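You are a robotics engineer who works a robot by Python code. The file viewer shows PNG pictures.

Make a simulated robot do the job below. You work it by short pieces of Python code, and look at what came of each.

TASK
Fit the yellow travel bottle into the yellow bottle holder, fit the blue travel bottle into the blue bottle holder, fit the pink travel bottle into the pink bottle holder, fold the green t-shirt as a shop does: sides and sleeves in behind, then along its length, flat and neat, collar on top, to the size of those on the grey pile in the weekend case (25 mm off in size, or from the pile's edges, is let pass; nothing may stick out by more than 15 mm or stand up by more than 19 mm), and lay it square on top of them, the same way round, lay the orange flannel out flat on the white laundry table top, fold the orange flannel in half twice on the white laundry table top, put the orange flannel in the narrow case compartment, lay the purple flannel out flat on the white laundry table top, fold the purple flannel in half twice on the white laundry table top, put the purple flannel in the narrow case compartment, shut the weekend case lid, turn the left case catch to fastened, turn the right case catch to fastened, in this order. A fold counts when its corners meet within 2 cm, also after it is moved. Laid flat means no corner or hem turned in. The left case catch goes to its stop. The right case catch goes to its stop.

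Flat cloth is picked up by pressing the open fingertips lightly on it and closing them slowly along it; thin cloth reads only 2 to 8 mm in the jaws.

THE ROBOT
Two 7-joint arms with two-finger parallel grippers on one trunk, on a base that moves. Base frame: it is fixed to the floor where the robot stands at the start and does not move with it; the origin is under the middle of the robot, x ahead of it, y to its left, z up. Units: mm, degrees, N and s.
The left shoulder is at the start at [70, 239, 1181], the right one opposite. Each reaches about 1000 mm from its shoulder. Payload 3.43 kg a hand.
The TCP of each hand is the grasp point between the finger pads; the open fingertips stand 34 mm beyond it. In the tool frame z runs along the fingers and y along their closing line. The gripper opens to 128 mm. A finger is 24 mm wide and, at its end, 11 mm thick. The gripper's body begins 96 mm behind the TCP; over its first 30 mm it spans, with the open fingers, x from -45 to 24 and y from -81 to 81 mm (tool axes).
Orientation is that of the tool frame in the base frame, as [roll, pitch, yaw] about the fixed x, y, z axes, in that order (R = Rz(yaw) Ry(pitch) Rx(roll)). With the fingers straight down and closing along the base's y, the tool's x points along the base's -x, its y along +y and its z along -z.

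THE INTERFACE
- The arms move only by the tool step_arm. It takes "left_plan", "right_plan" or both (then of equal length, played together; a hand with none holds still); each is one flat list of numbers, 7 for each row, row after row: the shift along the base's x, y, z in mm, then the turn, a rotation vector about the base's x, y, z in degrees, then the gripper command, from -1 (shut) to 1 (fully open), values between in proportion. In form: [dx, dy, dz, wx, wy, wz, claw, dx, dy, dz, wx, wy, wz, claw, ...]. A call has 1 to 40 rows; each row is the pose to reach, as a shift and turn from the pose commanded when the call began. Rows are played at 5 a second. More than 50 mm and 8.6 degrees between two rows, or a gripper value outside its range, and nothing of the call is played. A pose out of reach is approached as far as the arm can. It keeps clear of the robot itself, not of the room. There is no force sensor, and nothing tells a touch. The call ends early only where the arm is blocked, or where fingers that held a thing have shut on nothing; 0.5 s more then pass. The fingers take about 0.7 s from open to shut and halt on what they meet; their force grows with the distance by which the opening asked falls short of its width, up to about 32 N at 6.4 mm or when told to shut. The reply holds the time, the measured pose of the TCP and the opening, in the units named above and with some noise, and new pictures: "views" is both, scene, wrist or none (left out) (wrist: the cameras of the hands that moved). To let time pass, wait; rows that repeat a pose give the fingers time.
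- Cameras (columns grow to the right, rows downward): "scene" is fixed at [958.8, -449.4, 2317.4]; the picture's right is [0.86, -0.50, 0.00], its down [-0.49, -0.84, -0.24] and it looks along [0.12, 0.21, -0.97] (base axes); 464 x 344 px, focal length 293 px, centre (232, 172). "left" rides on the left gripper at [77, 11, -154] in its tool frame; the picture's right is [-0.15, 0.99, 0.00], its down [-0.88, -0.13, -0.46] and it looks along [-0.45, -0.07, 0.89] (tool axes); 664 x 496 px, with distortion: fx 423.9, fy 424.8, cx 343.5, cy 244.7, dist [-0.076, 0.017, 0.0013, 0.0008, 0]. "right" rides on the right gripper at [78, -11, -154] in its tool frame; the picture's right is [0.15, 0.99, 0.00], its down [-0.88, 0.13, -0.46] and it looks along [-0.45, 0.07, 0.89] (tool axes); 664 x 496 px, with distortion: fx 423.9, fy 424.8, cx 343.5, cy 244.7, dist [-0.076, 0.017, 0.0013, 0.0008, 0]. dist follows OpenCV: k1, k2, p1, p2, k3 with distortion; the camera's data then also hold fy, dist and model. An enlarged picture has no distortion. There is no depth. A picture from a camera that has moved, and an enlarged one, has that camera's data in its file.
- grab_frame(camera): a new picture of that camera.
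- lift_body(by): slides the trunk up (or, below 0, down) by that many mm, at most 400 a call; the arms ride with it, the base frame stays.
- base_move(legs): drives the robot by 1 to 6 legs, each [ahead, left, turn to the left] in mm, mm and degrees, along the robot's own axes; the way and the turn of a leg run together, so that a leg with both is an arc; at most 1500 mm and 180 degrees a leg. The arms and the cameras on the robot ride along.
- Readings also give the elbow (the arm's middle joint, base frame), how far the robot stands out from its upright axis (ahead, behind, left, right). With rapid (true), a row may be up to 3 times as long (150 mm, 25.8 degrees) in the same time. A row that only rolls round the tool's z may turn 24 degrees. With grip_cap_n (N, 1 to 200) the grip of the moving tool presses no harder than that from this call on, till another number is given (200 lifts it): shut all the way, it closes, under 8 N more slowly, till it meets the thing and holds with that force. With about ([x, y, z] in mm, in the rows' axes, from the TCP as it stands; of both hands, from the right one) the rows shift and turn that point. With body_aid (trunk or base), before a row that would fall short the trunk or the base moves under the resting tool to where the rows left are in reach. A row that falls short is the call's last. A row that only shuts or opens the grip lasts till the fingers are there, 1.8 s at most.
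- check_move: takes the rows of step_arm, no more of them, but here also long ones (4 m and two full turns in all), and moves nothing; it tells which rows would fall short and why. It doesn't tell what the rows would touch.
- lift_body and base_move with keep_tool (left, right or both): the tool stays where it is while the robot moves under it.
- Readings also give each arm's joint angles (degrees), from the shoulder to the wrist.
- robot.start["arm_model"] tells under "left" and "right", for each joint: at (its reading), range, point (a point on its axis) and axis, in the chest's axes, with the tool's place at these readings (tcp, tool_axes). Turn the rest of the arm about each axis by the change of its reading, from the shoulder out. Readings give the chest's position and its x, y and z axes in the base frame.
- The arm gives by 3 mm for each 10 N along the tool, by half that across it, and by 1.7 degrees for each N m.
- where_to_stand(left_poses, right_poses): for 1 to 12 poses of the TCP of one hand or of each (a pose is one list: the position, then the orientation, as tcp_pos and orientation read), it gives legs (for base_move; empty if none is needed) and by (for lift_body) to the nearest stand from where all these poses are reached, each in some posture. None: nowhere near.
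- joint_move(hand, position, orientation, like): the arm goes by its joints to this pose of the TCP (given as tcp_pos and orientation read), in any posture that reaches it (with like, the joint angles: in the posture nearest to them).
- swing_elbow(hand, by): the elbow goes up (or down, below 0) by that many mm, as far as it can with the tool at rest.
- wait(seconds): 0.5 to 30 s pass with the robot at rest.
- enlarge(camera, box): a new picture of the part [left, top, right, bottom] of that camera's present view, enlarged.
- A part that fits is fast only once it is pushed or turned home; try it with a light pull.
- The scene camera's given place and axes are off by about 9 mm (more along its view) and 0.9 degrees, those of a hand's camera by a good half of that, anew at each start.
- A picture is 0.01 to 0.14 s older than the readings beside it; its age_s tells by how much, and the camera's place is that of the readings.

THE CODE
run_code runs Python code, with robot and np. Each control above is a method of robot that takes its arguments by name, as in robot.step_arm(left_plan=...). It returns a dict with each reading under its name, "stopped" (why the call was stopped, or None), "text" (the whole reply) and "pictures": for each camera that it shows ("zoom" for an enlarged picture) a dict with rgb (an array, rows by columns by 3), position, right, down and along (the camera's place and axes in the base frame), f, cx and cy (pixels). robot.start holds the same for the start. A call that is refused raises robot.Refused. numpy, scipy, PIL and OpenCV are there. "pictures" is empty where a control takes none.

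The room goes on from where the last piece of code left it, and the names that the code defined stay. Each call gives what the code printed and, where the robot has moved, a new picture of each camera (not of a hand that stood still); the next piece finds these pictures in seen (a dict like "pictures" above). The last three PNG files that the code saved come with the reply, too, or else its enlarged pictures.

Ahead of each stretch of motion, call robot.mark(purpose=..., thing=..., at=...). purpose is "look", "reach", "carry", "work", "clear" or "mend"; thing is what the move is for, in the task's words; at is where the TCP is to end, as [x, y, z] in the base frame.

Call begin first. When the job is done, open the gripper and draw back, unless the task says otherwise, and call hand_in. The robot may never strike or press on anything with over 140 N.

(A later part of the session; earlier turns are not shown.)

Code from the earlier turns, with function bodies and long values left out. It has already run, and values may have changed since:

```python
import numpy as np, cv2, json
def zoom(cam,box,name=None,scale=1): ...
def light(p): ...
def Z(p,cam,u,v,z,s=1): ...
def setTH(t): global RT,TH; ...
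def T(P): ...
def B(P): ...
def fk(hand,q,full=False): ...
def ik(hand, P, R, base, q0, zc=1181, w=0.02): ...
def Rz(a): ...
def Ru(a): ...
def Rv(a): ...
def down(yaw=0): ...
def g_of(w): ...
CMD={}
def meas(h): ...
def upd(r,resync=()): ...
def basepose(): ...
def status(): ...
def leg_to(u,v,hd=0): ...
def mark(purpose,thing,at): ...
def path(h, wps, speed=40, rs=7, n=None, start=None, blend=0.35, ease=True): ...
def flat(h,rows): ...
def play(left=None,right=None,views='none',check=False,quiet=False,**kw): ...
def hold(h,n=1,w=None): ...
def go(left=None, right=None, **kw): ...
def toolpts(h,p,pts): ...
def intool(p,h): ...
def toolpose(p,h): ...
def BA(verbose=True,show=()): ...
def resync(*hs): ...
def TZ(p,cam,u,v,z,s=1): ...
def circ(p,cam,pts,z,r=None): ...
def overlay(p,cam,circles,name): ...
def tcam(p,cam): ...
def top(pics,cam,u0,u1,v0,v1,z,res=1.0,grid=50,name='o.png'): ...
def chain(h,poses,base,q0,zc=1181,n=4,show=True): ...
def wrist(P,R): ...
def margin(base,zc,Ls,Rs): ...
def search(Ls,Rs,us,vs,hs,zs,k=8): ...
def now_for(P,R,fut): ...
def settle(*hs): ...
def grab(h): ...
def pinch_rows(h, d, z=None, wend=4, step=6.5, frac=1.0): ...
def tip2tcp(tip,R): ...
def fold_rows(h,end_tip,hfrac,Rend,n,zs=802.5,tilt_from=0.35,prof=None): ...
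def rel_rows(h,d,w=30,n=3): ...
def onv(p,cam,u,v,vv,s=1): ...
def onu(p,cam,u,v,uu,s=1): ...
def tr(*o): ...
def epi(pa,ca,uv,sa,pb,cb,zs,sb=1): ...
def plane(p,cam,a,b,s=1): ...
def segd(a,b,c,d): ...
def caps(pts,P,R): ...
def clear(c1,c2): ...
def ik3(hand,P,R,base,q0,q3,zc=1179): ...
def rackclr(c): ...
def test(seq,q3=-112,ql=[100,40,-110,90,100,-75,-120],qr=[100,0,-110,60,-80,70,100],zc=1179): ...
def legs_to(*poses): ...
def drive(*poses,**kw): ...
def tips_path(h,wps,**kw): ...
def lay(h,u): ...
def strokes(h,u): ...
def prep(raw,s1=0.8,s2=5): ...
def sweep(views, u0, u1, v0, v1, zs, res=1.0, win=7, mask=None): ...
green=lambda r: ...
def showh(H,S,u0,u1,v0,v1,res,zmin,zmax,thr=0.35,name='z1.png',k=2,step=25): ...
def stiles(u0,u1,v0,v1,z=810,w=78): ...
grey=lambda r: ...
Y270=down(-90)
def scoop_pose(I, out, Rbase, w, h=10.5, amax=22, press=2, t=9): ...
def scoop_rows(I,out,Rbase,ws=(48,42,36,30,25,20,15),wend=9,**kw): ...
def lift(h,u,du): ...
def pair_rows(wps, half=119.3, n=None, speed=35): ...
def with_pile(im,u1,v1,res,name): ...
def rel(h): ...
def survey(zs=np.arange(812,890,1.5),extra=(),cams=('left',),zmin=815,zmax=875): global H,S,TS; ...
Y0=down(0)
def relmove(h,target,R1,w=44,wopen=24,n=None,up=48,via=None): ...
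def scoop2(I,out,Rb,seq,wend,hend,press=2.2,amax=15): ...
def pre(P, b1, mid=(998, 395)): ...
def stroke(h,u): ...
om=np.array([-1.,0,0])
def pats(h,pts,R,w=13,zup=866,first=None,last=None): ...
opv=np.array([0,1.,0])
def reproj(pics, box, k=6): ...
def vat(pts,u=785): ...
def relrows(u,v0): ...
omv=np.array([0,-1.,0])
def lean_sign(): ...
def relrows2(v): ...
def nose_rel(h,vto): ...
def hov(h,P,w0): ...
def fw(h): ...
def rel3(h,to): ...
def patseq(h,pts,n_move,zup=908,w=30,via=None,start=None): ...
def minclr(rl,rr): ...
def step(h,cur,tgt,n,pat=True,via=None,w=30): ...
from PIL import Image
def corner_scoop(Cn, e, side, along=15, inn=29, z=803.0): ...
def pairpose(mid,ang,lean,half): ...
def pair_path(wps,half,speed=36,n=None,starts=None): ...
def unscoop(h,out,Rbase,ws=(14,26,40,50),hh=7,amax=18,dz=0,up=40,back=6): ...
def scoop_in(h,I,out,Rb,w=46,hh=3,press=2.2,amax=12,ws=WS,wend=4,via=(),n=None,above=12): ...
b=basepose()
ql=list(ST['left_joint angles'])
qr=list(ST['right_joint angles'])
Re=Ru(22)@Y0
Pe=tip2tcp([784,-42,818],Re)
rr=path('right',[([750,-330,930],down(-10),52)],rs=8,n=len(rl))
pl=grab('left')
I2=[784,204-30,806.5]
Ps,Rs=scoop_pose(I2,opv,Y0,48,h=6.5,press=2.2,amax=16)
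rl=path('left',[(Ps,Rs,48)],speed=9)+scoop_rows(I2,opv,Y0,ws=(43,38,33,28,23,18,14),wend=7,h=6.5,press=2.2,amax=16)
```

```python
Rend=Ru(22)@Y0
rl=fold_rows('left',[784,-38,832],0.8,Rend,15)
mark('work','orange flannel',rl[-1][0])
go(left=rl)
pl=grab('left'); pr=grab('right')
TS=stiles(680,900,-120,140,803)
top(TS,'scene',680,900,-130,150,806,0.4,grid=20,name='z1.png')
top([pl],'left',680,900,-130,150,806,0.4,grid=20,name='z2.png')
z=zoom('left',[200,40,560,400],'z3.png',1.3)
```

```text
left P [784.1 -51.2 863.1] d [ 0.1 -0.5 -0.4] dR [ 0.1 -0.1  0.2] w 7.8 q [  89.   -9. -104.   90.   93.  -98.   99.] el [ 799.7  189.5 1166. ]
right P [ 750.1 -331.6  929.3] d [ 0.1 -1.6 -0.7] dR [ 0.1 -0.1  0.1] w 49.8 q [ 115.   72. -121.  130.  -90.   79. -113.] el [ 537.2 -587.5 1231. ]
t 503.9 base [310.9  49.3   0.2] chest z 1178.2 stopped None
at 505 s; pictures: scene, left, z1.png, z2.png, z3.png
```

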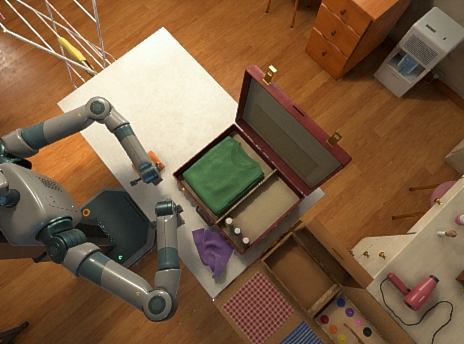

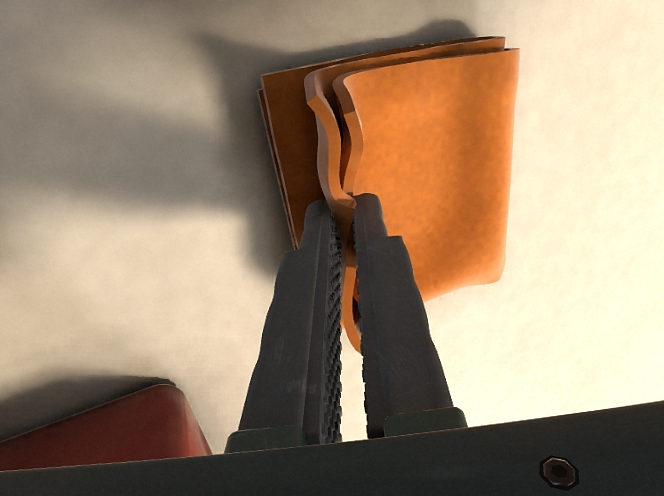

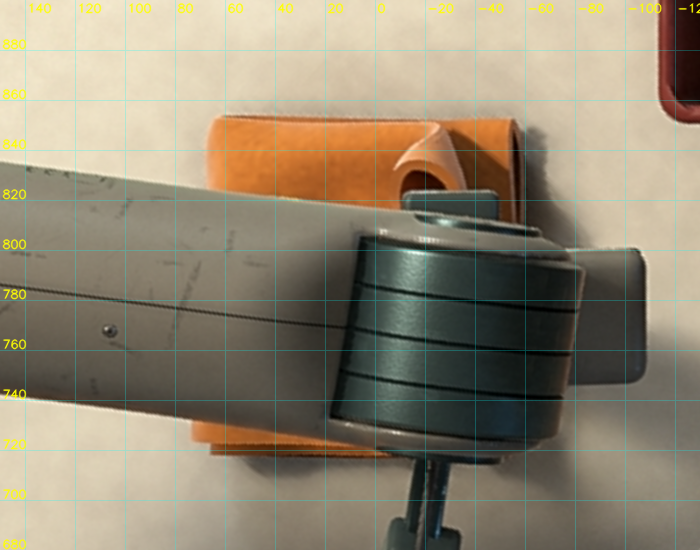

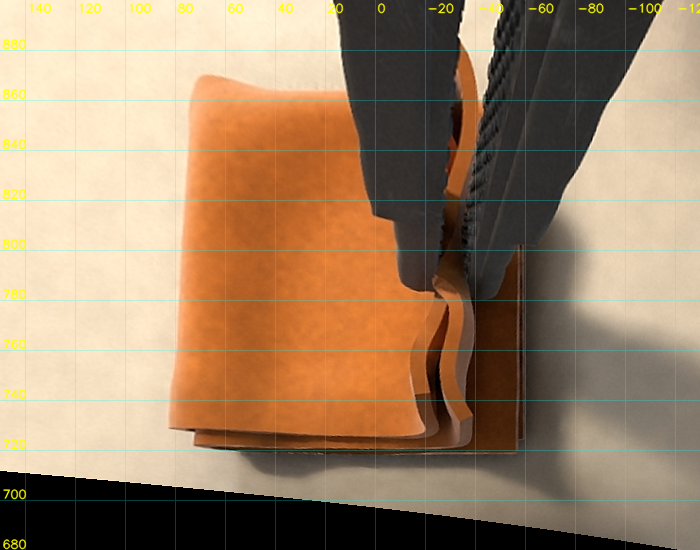

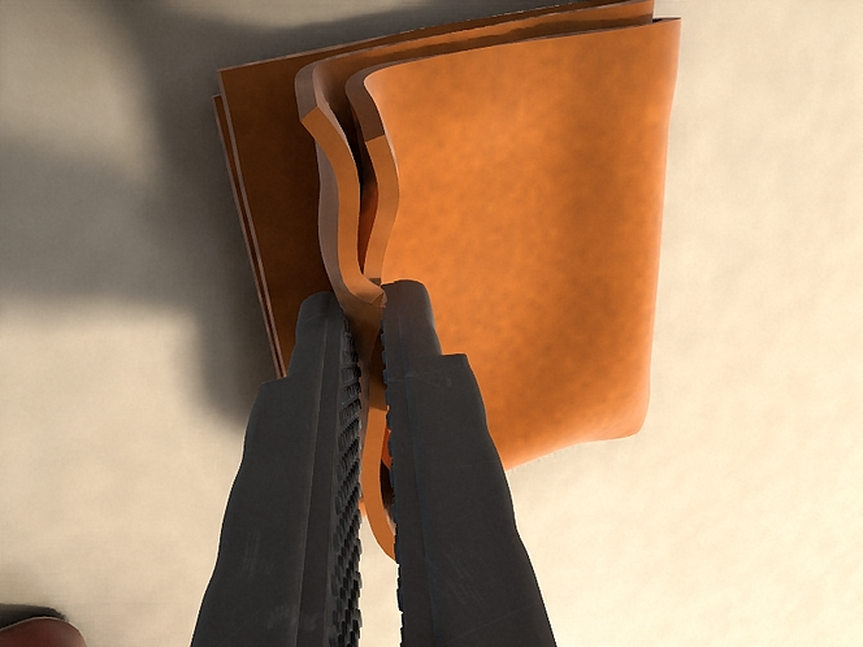

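```python
Rend=Ru(28)@Y0
rl=tips_path('left',[([783.5,-35,824],Rend,0)],n=3)
print(minclr(rl,hold('right',3)))
go(left=rl)
pl2=grab('left')
top([pl2],'left',680,900,-130,150,806,0.4,grid=20,name='z2.png')
TS2=stiles(680,900,-120,140,803)
top(TS2,'scene',680,900,-130,150,806,0.4,grid=20,name='z1.png')
print(tcam(pl2,'left')['position'],tcam(TS2[0],'scene')['position'])
```

```text
[50, 31]
left P [783.7 -51.  854.3] d [ 0.2 -0.1  0.3] dR [ 0.1 -0.3  0.1] w 7.6 q [  89.  -13. -108.   85.   94. -100.   98.] el [ 793.   163.3 1165. ]
right P [ 750.  -331.5  929.3] d [ 0.  -1.5 -0.7] dR [-0.  -0.1  0.1] w 49.8 q [ 114.   72. -122.  130.  -90.   79. -113.] el [ 537.2 -587.5 1233. ]
t 509.2 base [310.9  49.3   0.2] chest z 1181.0 stopped None
[ 706.5 -107.7  981.2] [ 865.1 -610.5 2312.1]
at 509 s; pictures: scene, left, z2.png, z1.png
```

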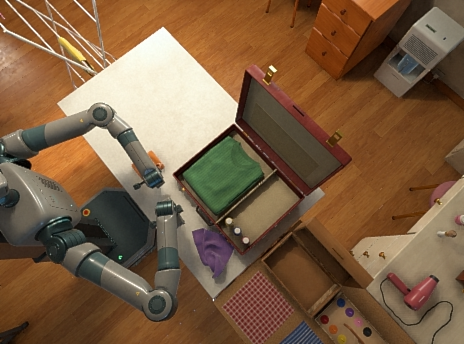

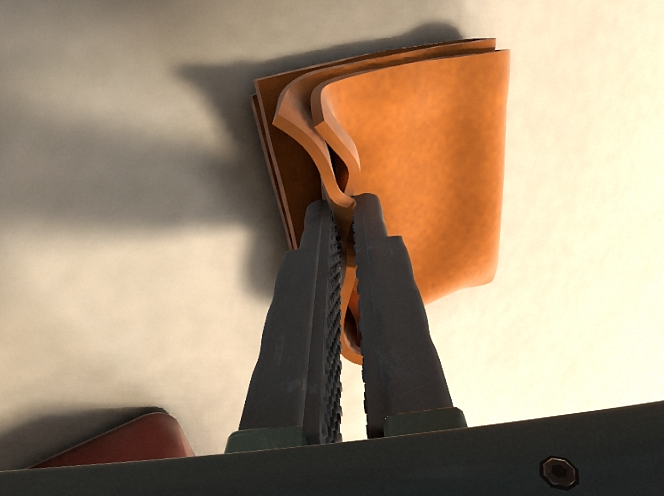

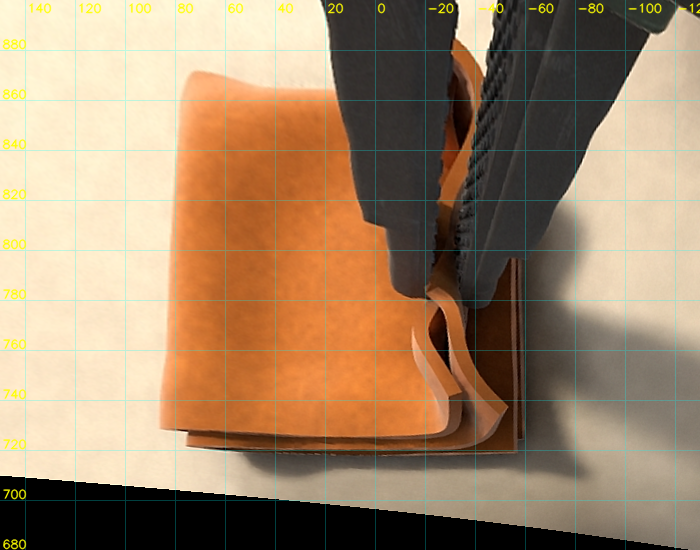

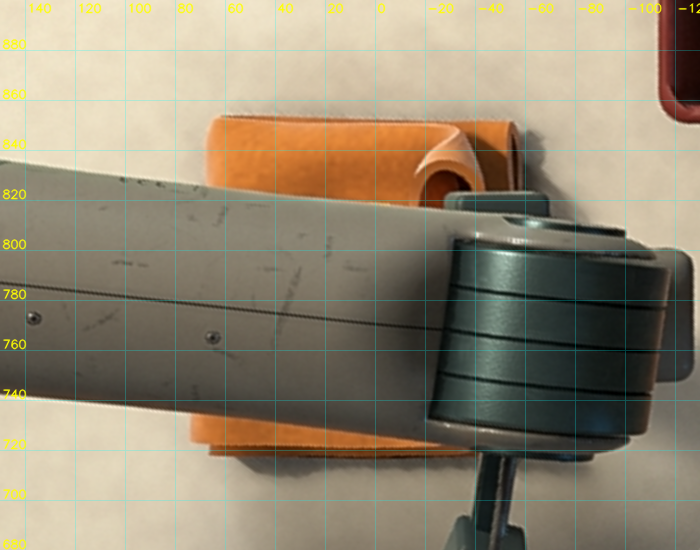

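```python
rl=tips_path('left',[([783.5,-22,850],Ru(22)@Y0,0),([783.5,2,868],Ru(18)@Y0,0)],speed=16)
rl+=tips_path('left',[([783.5,-14,848],Ru(24)@Y0,0),([783.5,-26,830],Ru(28)@Y0,0)],speed=14,start=rl[-1])
mark('mend','orange flannel',rl[-1][0])
go(left=rl)
pl2=grab('left')
top([pl2],'left',680,900,-130,150,806,0.4,grid=20,name='z2.png')
TS2=stiles(680,900,-120,140,803)
top(TS2,'scene',680,900,-130,150,806,0.4,grid=20,name='z1.png')
print(tcam(pl2,'left')['position'])
```

```text
left P [784.1 -42.6 860.4] d [ 0.6 -0.6  0.4] dR [0.2 0.2 0.1] w 7.6 q [  89.  -12. -107.   87.   94. -101.   98.] el [ 795.7  172.9 1166. ]
right P [ 749.8 -331.3  929.4] d [-0.2 -1.3 -0.6] dR [-0.  -0.1  0.1] w 49.8 q [ 114.   72. -122.  130.  -90.   79. -113.] el [ 537.2 -587.5 1233. ]
t 512.0 base [310.9  49.3   0.2] chest z 1181.0 stopped None
[707.9 -99.4 987.9]
at 512 s; pictures: scene, left, z2.png, z1.png
```

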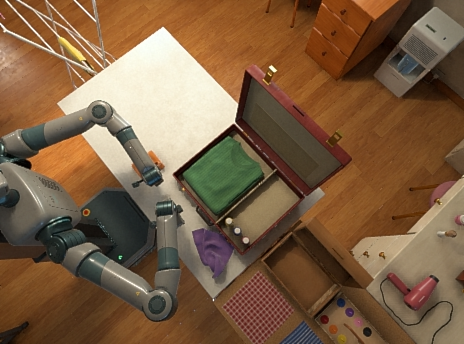

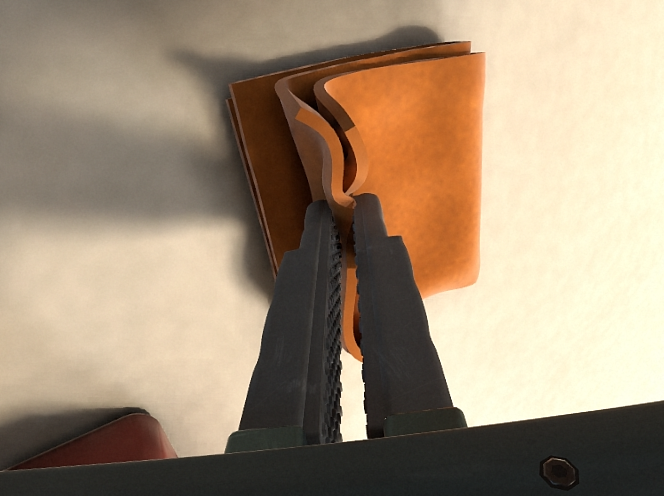

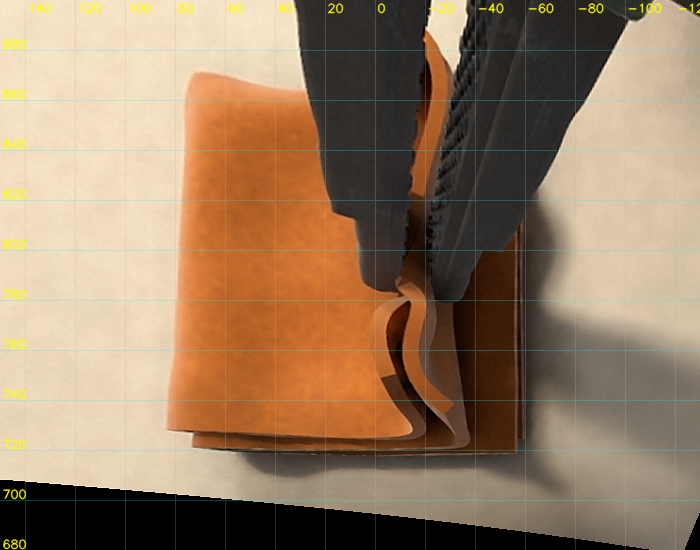

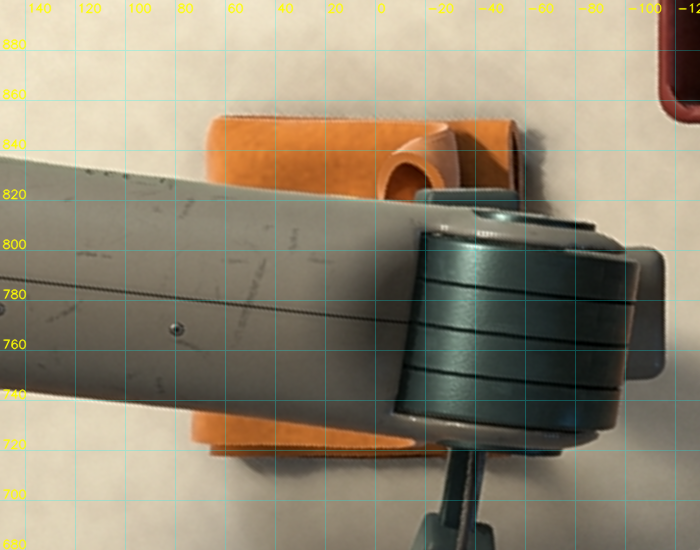

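```python
U=783.5
rl=tips_path('left',[([U,-31,856],Ru(24)@Y0,0),([U,-13,892],Ru(18)@Y0,0),([U,24,914],Ru(10)@Y0,0),([U,68,918],Ru(2)@Y0,0),([U,112,892],Ru(-5)@Y0,0)],speed=24)
rl+=tips_path('left',[([U,76,896],Ru(2)@Y0,0),([U,27,875],Ru(12)@Y0,0),([U,-11,845],Ru(22)@Y0,0),([U,-26,829],Ru(26)@Y0,0)],speed=[24,24,20,12],start=rl[-1])
print(len(rl))
mark('mend','orange flannel',rl[-1][0])
go(left=rl)
pl2=grab('left')
top([pl2],'left',680,900,-130,150,806,0.4,grid=20,name='z2.png')
TS2=stiles(680,900,-120,140,803)
top(TS2,'scene',680,900,-130,150,806,0.4,grid=20,name='z1.png')
print(tcam(pl2,'left')['position'])
```

```text
22
left P [784.1 -41.1 859.7] d [ 0.6 -0.2  0.1] dR [0.1 0.2 0.2] w 6.3 q [  89.  -10. -105.   89.   93. -101.   99.] el [ 798.7  183.6 1161. ]
right P [ 749.7 -331.2  929.5] d [-0.3 -1.2 -0.5] dR [-0.  -0.1  0.1] w 49.8 q [ 115.   72. -121.  130.  -90.   79. -113.] el [ 537.2 -587.5 1231. ]
t 516.9 base [310.8  49.3   0.2] chest z 1178.2 stopped None
[708.  -93.4 989. ]
at 517 s; pictures: scene, z2.png, z1.png
```

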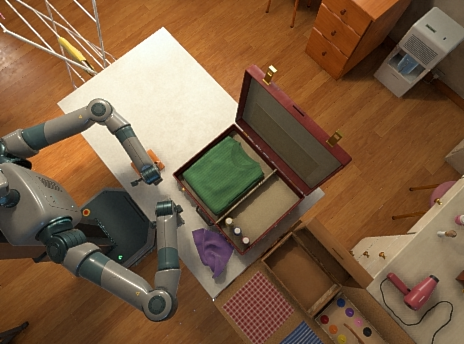

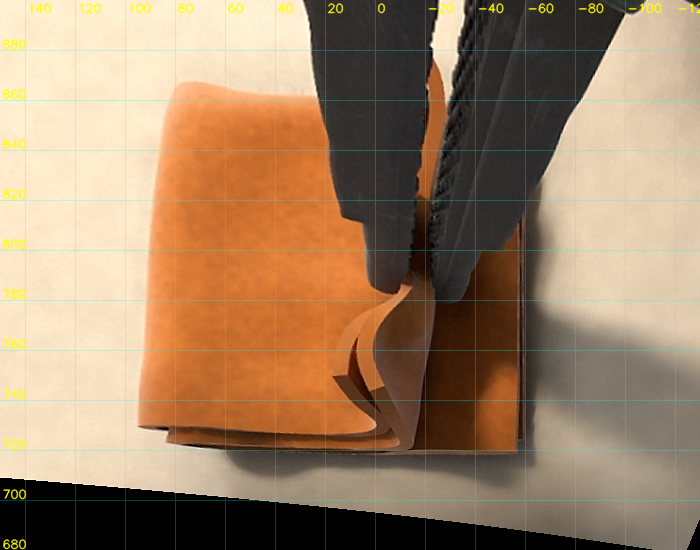

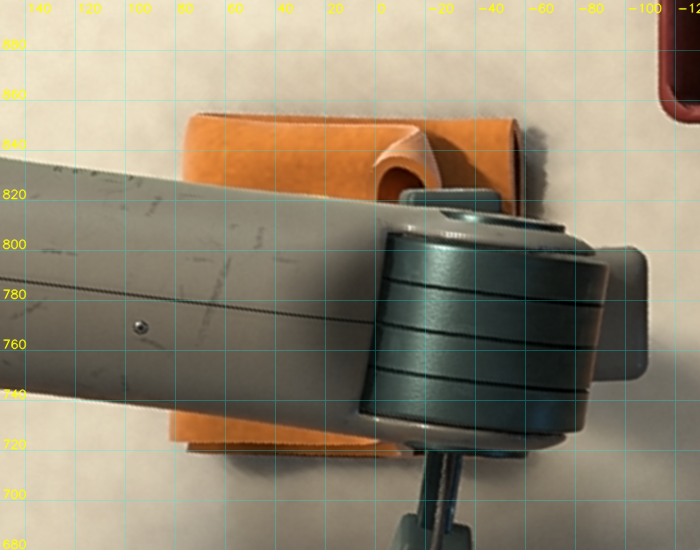

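```python
Image.fromarray(pl2['rgb']).save('z1.png')
z=zoom('left',[220,40,460,280],'z2.png',1.5)
```

```text
at 517 s; pictures: z1.png, z2.png
```

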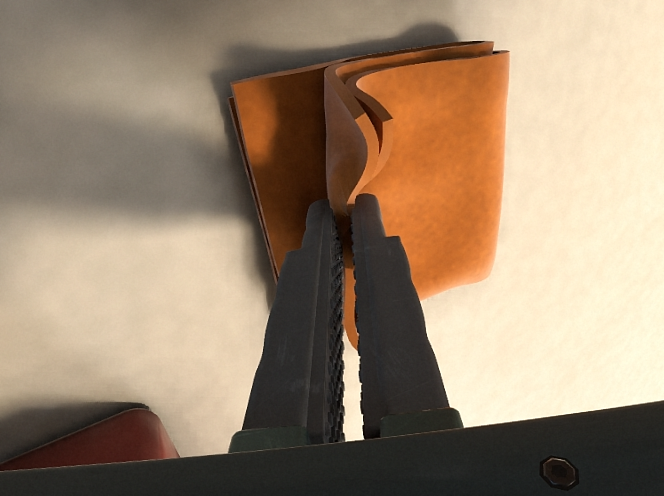

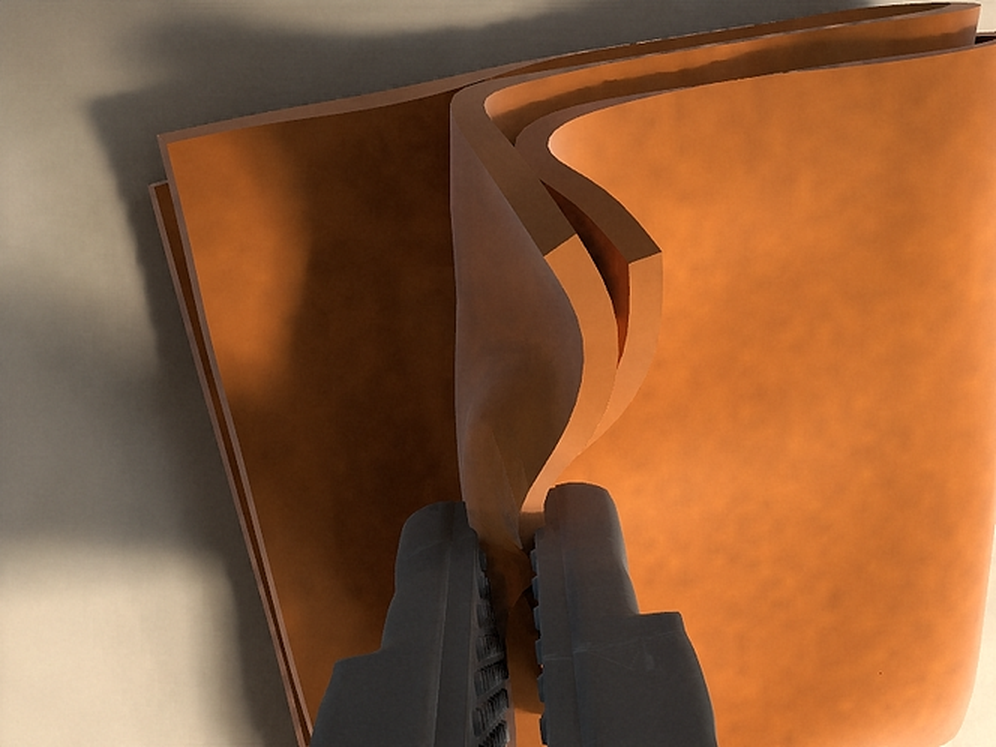

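```python
rl=tips_path('left',[([U,-34.5,829],Ru(27)@Y0,0),([U,-34.5,820.5],Ru(30)@Y0,0)],n=5)
print(minclr(rl,hold('right',5)))
mark('work','orange flannel',rl[-1][0])
go(left=rl)
pl2=grab('left')
top([pl2],'left',680,900,-130,150,806,0.4,grid=20,name='z2.png')
TS2=stiles(680,900,-120,140,803)
top(TS2,'scene',680,900,-130,150,806,0.4,grid=20,name='z1.png')
Image.fromarray(pl2['rgb']).save('z3.png')
```

```text
[46, 31, 22]
left P [783.9 -52.  850.3] d [ 0.4 -0.5  0.4] dR [0.2 0.  0.1] w 6.3 q [  88.  -14. -108.   83.   94. -102.   97.] el [ 789.5  154.8 1157. ]
right P [ 749.6 -331.5  929.3] d [-0.4 -1.5 -0.7] dR [-0.  -0.1  0.1] w 49.8 q [ 114.   72. -122.  130.  -90.   79. -113.] el [ 537.2 -587.5 1233. ]
t 518.2 base [310.9  49.3   0.2] chest z 1181.0 stopped None
at 518 s; pictures: scene, left, z2.png, z1.png, z3.png
```

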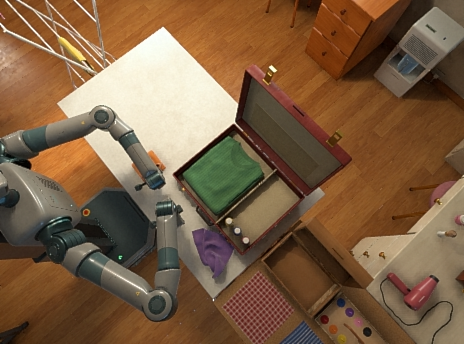

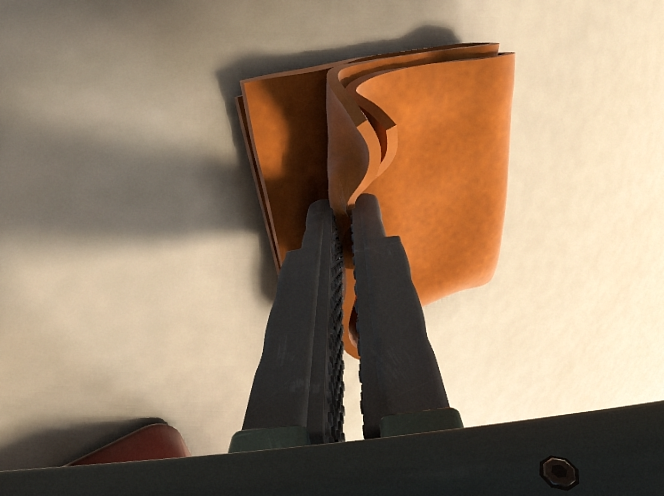

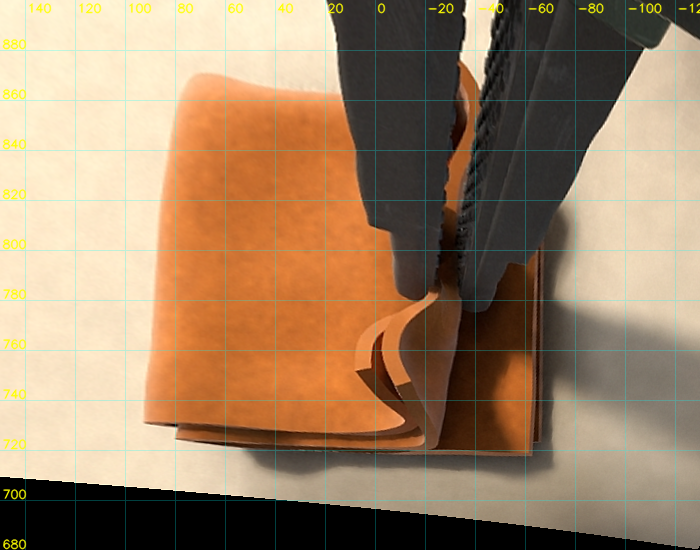

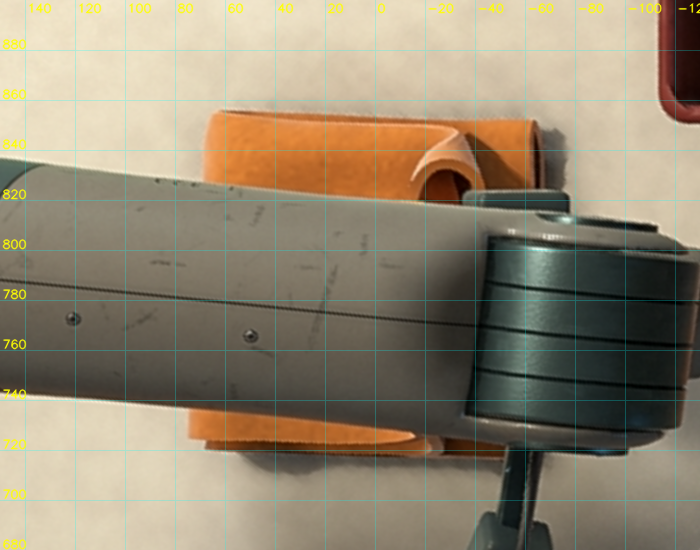

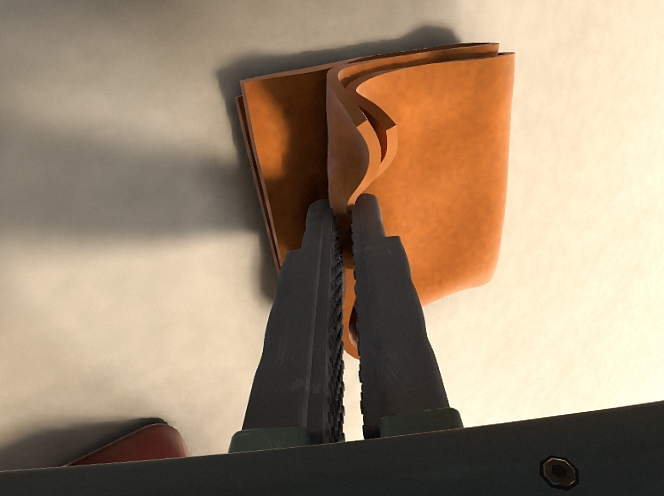

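```python
rl=tips_path('left',[([U,-33,848],Ru(26)@Y0,0),([U,-30,880],Ru(22)@Y0,0)],speed=14)
rl+=tips_path('left',[([U,-38,853],Ru(25)@Y0,0),([U,-40,830],Ru(28)@Y0,0),([U,-38.5,821.5],Ru(28)@Y0,0)],speed=[14,12,8],start=rl[-1])
print(len(rl),minclr(rl,hold('right',len(rl))))
mark('mend','orange flannel',rl[-1][0])
go(left=rl)
pl2=grab('left')
top([pl2],'left',680,900,-130,150,806,0.4,grid=20,name='z2.png')
TS2=stiles(680,900,-120,140,803)
top(TS2,'scene',680,900,-130,150,806,0.4,grid=20,name='z1.png')
Image.fromarray(pl2['rgb']).save('z3.png')
```

```text
13 [26, 50, 77, 76, 49, 28, 27]
left P [784.2 -54.5 852.4] d [ 0.7 -0.   0.9] dR [-0.1 -0.1 -0. ] w 6.3 q [  88.  -13. -107.   85.   94. -101.   98.] el [ 791.7  161.5 1159. ]
right P [ 749.6 -331.3  929.4] d [-0.4 -1.3 -0.6] dR [ 0.1 -0.1  0.1] w 49.8 q [ 115.   72. -121.  130.  -90.   79. -113.] el [ 537.2 -587.5 1231. ]
t 521.3 base [310.9  49.3   0.2] chest z 1178.7 stopped None
at 521 s; pictures: scene, z2.png, z1.png, z3.png
```

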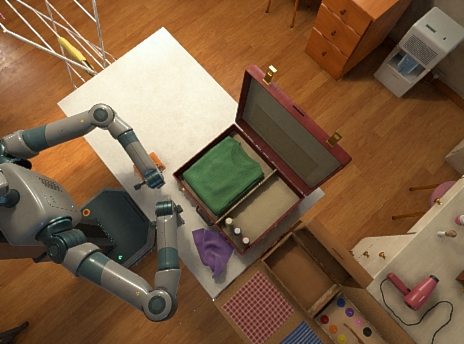

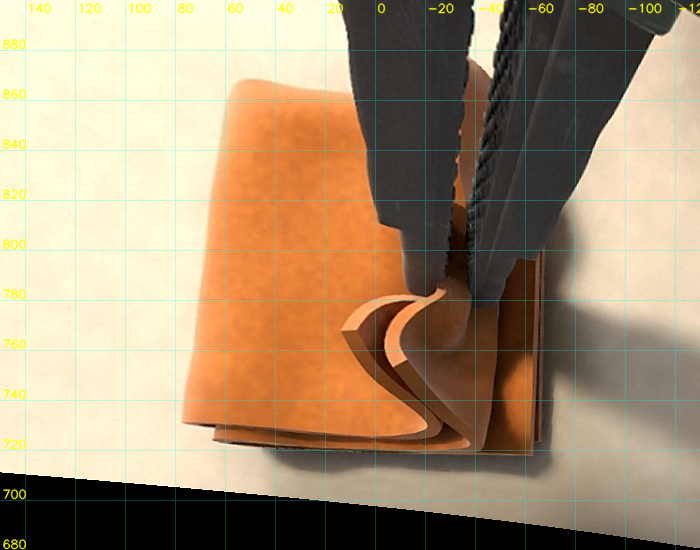

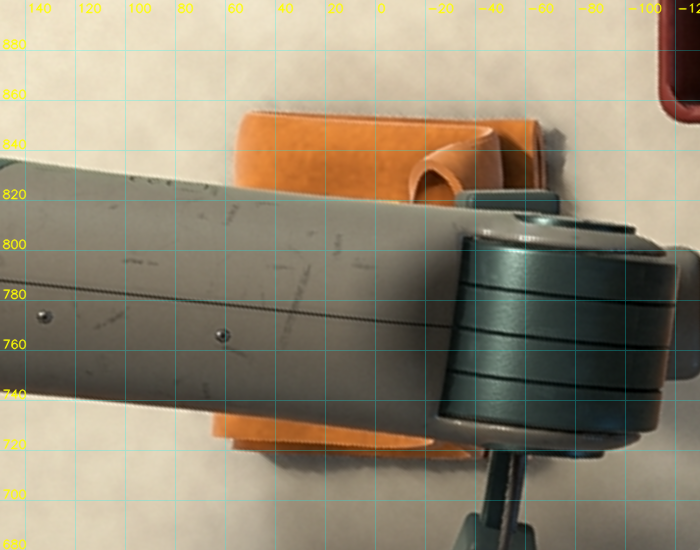

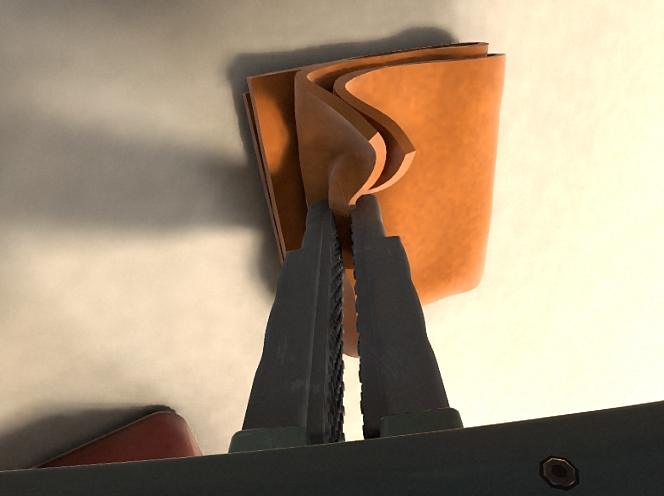

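```python
rl=tips_path('left',[([U,-32,854],Ru(24)@Y0,0),([U,-14,890],Ru(18)@Y0,0),([U,19,912],Ru(10)@Y0,0),([U,61.5,917],Ru(2)@Y0,0),([U,105.5,892],Ru(-5)@Y0,0)],speed=24)
rl+=tips_path('left',[([U,66,896],Ru(4)@Y0,0),([U,12,875],Ru(16)@Y0,0),([U,-27,845],Ru(25)@Y0,0),([U,-43,829],Ru(28)@Y0,0)],speed=[24,24,20,12],start=rl[-1])
print(len(rl),minclr(rl[-3:],hold('right',3)))
mark('mend','orange flannel',rl[-1][0])
go(left=rl)
pl2=grab('left')
top([pl2],'left',680,900,-130,150,806,0.4,grid=20,name='z2.png')
TS2=stiles(680,900,-120,140,803)
top(TS2,'scene',680,900,-130,150,806,0.4,grid=20,name='z1.png')
Image.fromarray(pl2['rgb']).save('z3.png')
```

```text
22 [42, 24]
left P [784.  -59.2 859.4] d [ 0.5 -0.2  0.4] dR [-0.  -0.   0.1] w 6.1 q [  88.  -14. -106.   84.   93. -102.   98.] el [ 791.1  158.5 1160. ]
right P [ 749.7 -331.3  929.4] d [-0.3 -1.3 -0.6] dR [-0.  -0.1  0.1] w 49.8 q [ 114.   72. -122.  130.  -90.   79. -113.] el [ 537.2 -587.5 1234. ]
t 526.1 base [310.8  49.3   0.2] chest z 1182.7 stopped None
at 526 s; pictures: scene, left, z2.png, z1.png, z3.png
```

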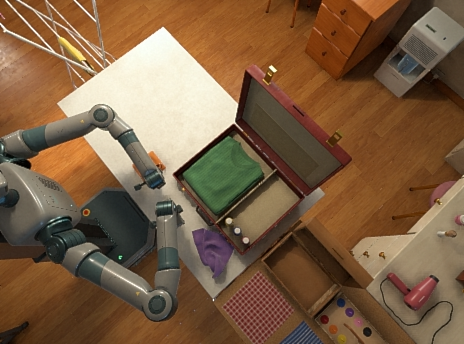

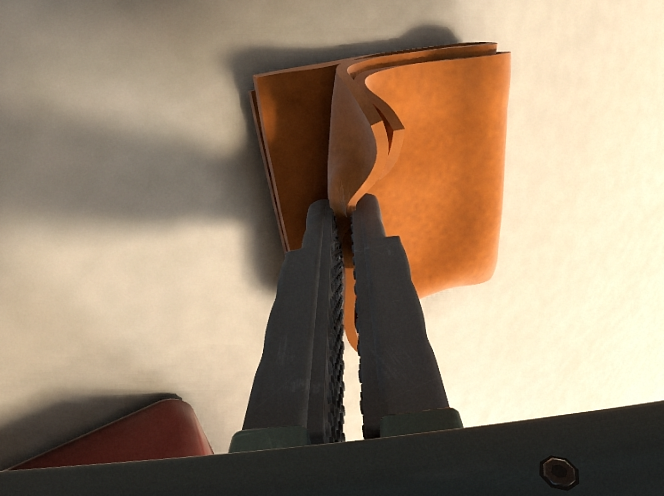

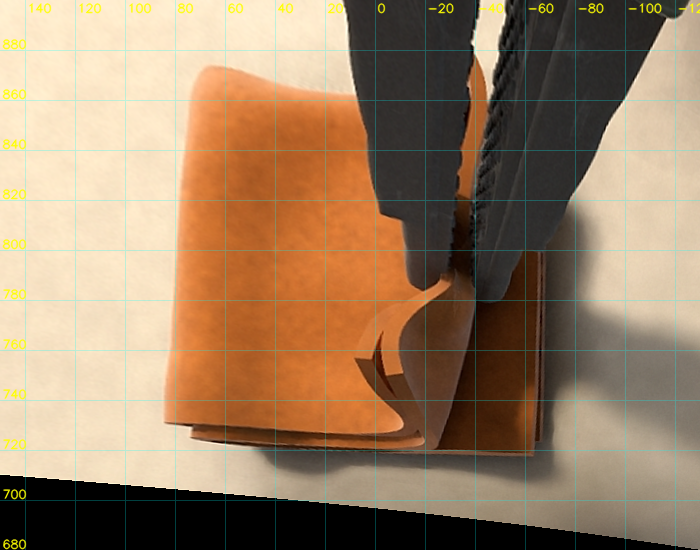

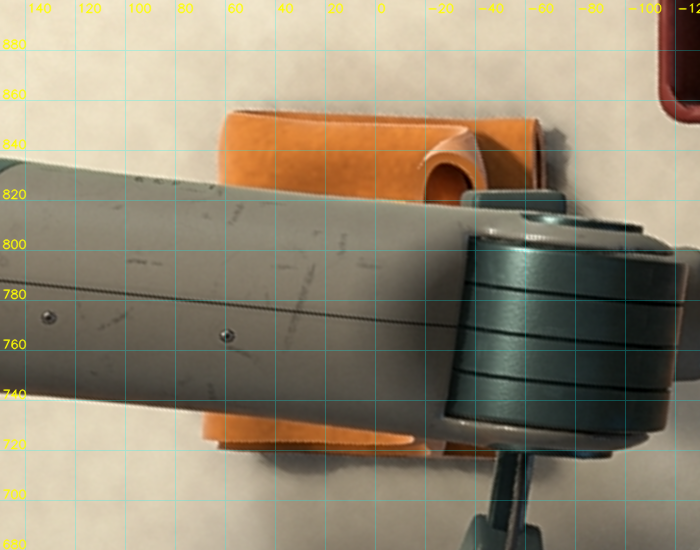

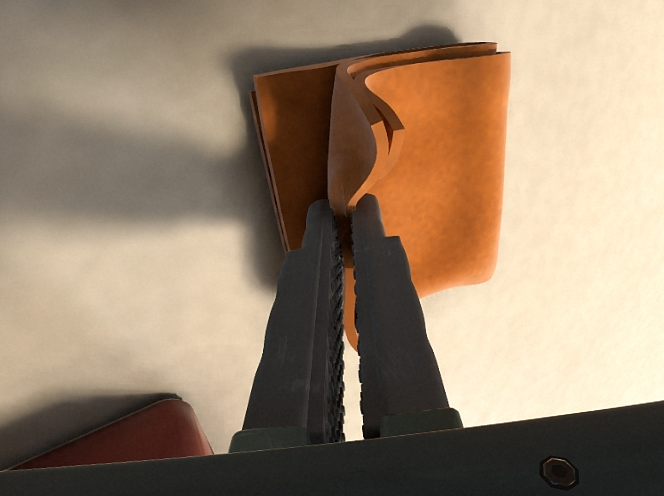

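```python
rl=unscoop('left',omv,Y0,ws=(13,22,34,46),hh=12,amax=26,up=0)
print([np.round(r[0]+34*r[1][:,2]) for r in rl],[round(np.degrees(np.arcsin(r[1][1,2]))) for r in rl])
mark('clear','orange flannel',rl[-1][0])
go(left=rl)
pl2=grab('left')
top([pl2],'left',680,900,-130,150,806,0.4,grid=20,name='z2.png')
```

```text
[array([784., -47., 827.]), array([784., -51., 826.]), array([784., -57., 825.]), array([784., -63., 825.])] [26, 23, 16, 13]
left P [784.1 -71.6 858.7] d [ 0.6 -1.   0.4] dR [ 0.4 -0.1 -0.1] w 46.2 q [  87.   -6. -101.   93.   88.  -92.  100.] el [ 803.4  210.2 1153. ]
right P [ 749.6 -331.8  929.3] d [-0.4 -1.8 -0.7] dR [ 0.1 -0.1  0.1] w 49.8 q [ 114.   72. -122.  130.  -90.   79. -113.] el [ 537.2 -587.5 1234. ]
t 527.5 base [310.9  49.3   0.2] chest z 1182.6 stopped None
at 528 s; pictures: scene, left, z2.png
```

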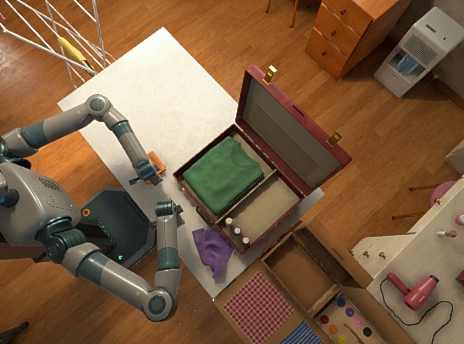

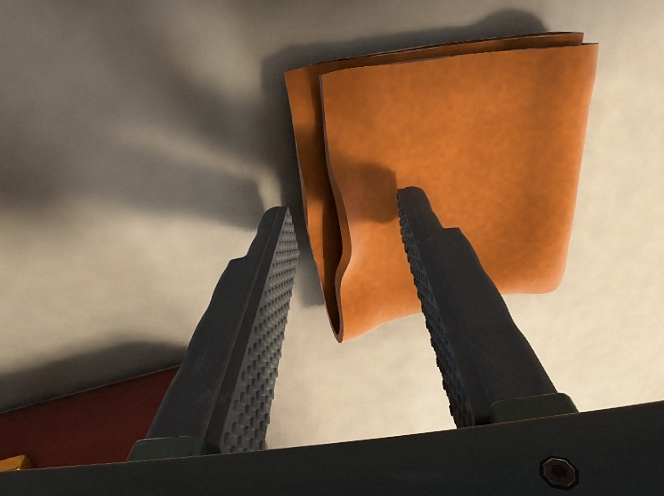

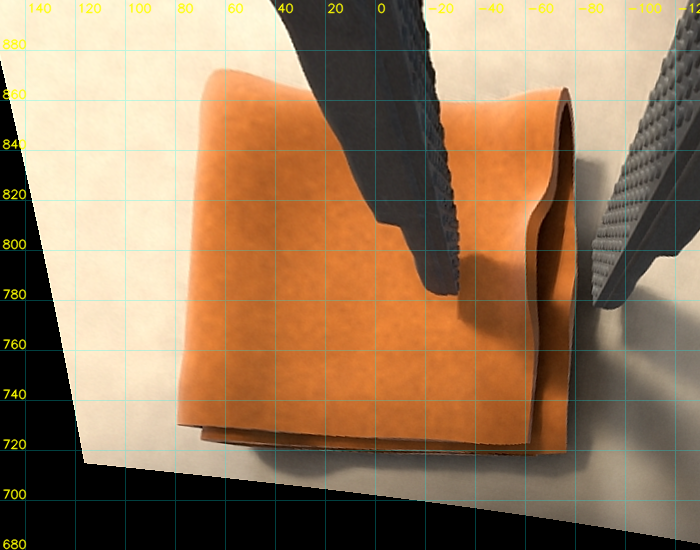

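```python
I4=[720+35,-18,814]
Ps,Rs=scoop_pose(I4,om,Y270,54,h=14,press=2.2,amax=22)
Pl=np.array(CMD['left'][0])
rl=path('left',[(Pl+[0,8,42],None,46),([775,200,955],down(-20),46)],speed=[20,36])
rr=path('right',[([735,-200,915],down(-45),54),(Ps+[0,0,34],Rs,54)],speed=30,n=len(rl)+4)
rl+=[rl[-1]]*4
b=basepose(); print(len(rl),minclr(rl,rr))
mark('reach','orange flannel',Ps)
go(left=rl,right=rr)
pr=grab('right'); pl=grab('left')
top([pr],'right',680,900,-110,110,812,0.3,grid=20,name='z1.png')
TS2=stiles(680,900,-120,140,803)
top(TS2,'scene',680,900,-110,110,812,0.3,grid=20,name='z2.png')
top([pl],'left',680,900,-110,110,812,0.3,grid=20,name='z3.png')
```

```text
16 [70, 30, 14, 36, 88, 129, 102, 64]
left P [775.4 200.1 954.9] d [ 0.4  0.1 -0.1] dR [-0.2 -0.2 -0. ] w 46.2 q [ 93.  39. -92. 129.  92. -88.  69.] el [ 732.5  535.7 1201. ]
right P [720.5 -19.2 873.2] d [-0.6 -1.2  0.3] dR [0.1 0.1 0.2] w 52.6 q [  94.   21. -111.  139. -114.   81.   31.] el [ 792.4 -318.1 1202. ]
t 532.0 base [310.9  49.3   0.2] chest z 1182.5 stopped None
at 532 s; pictures: scene, right, left, z1.png, z2.png, z3.png
```

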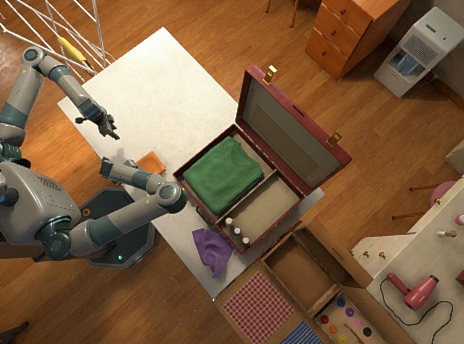

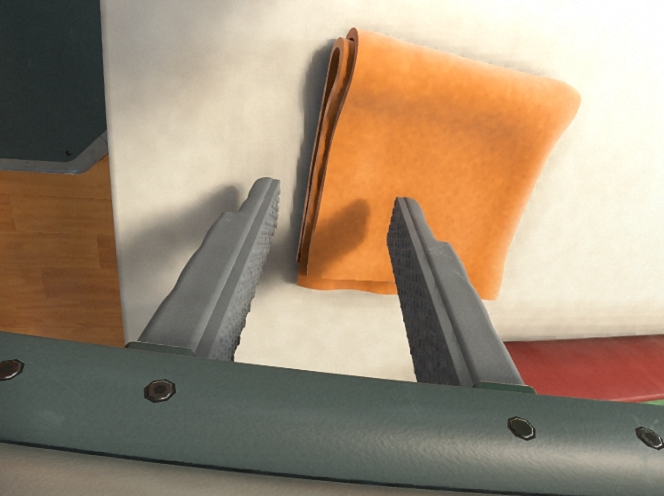

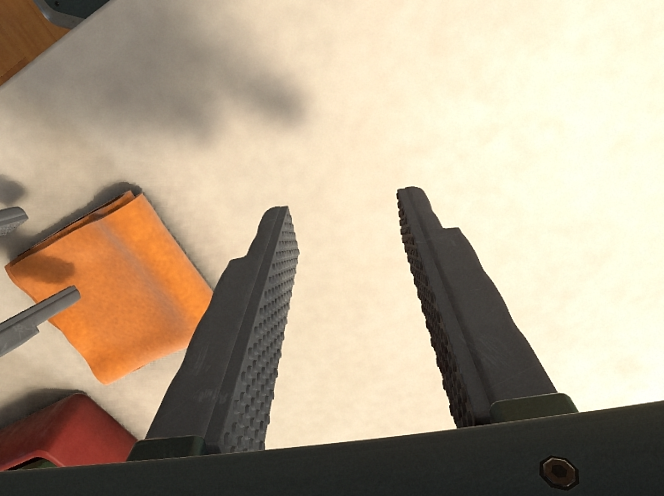

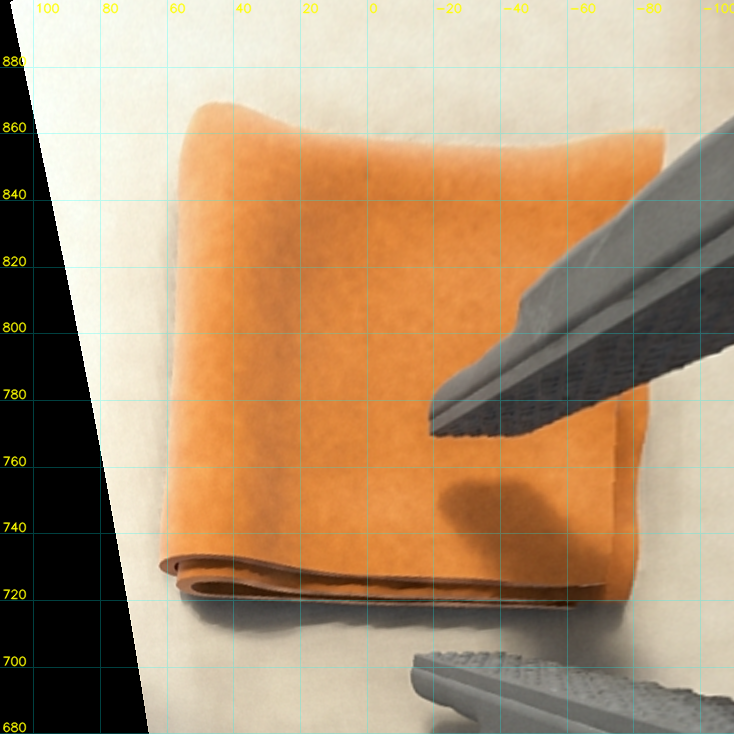

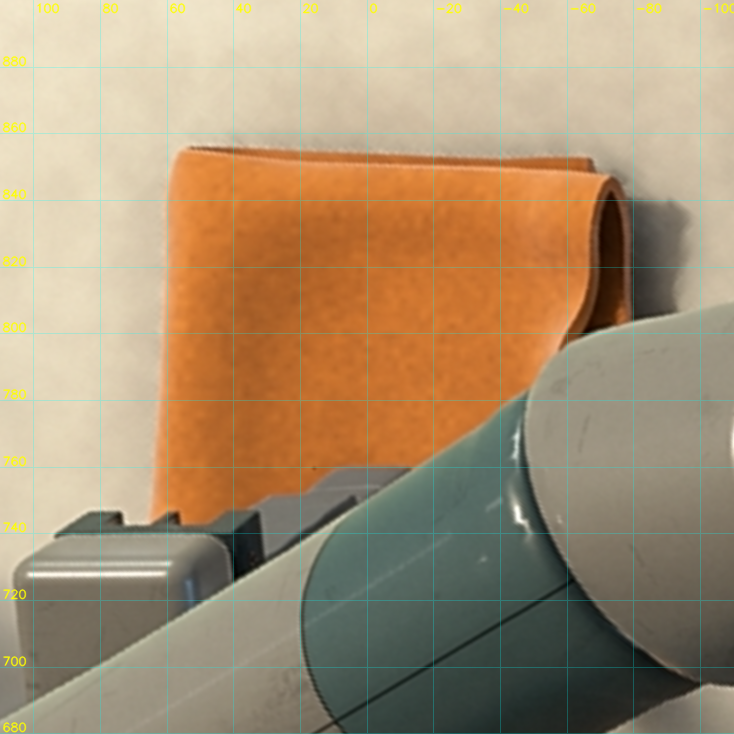

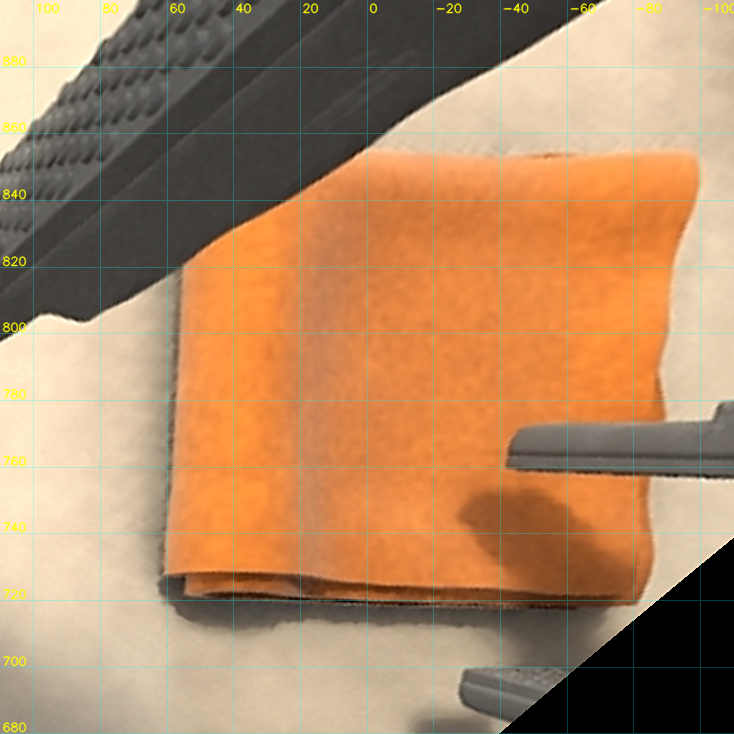

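```python
I4=[720+35,-18,814]
Ps,Rs=scoop_pose(I4,om,Y270,54,h=14,press=2.2,amax=22)
rr=path('right',[(Ps+[0,0,10],Rs,54),(Ps,Rs,54)],speed=[14,6])+scoop_rows(I4,om,Y270,ws=(49,44,39,34,29,24,19),wend=14,h=14,press=2.2,amax=22)
go(right=rr)
z=zoom('right',[200,20,500,320],'z1.png',1.3)
z=zoom('left',[0,170,240,400],'z2.png',1.3)
```

```text
left P [775.6 199.8 955.1] d [ 0.6 -0.2  0.1] dR [-0.2 -0.2 -0. ] w 46.2 q [ 93.  39. -92. 129.  92. -88.  69.] el [ 733.5  535.5 1201. ]
right P [735.  -19.1 841.6] d [-0.8 -1.1  0.9] dR [-0.1  0.  -0. ] w 11.0 q [  90.   19. -116.  140. -129.   87.   37.] el [ 797.4 -301.7 1166. ]
t 535.1 base [310.9  49.3   0.2] chest z 1182.0 stopped None
at 535 s; pictures: scene, right, z1.png, z2.png
```

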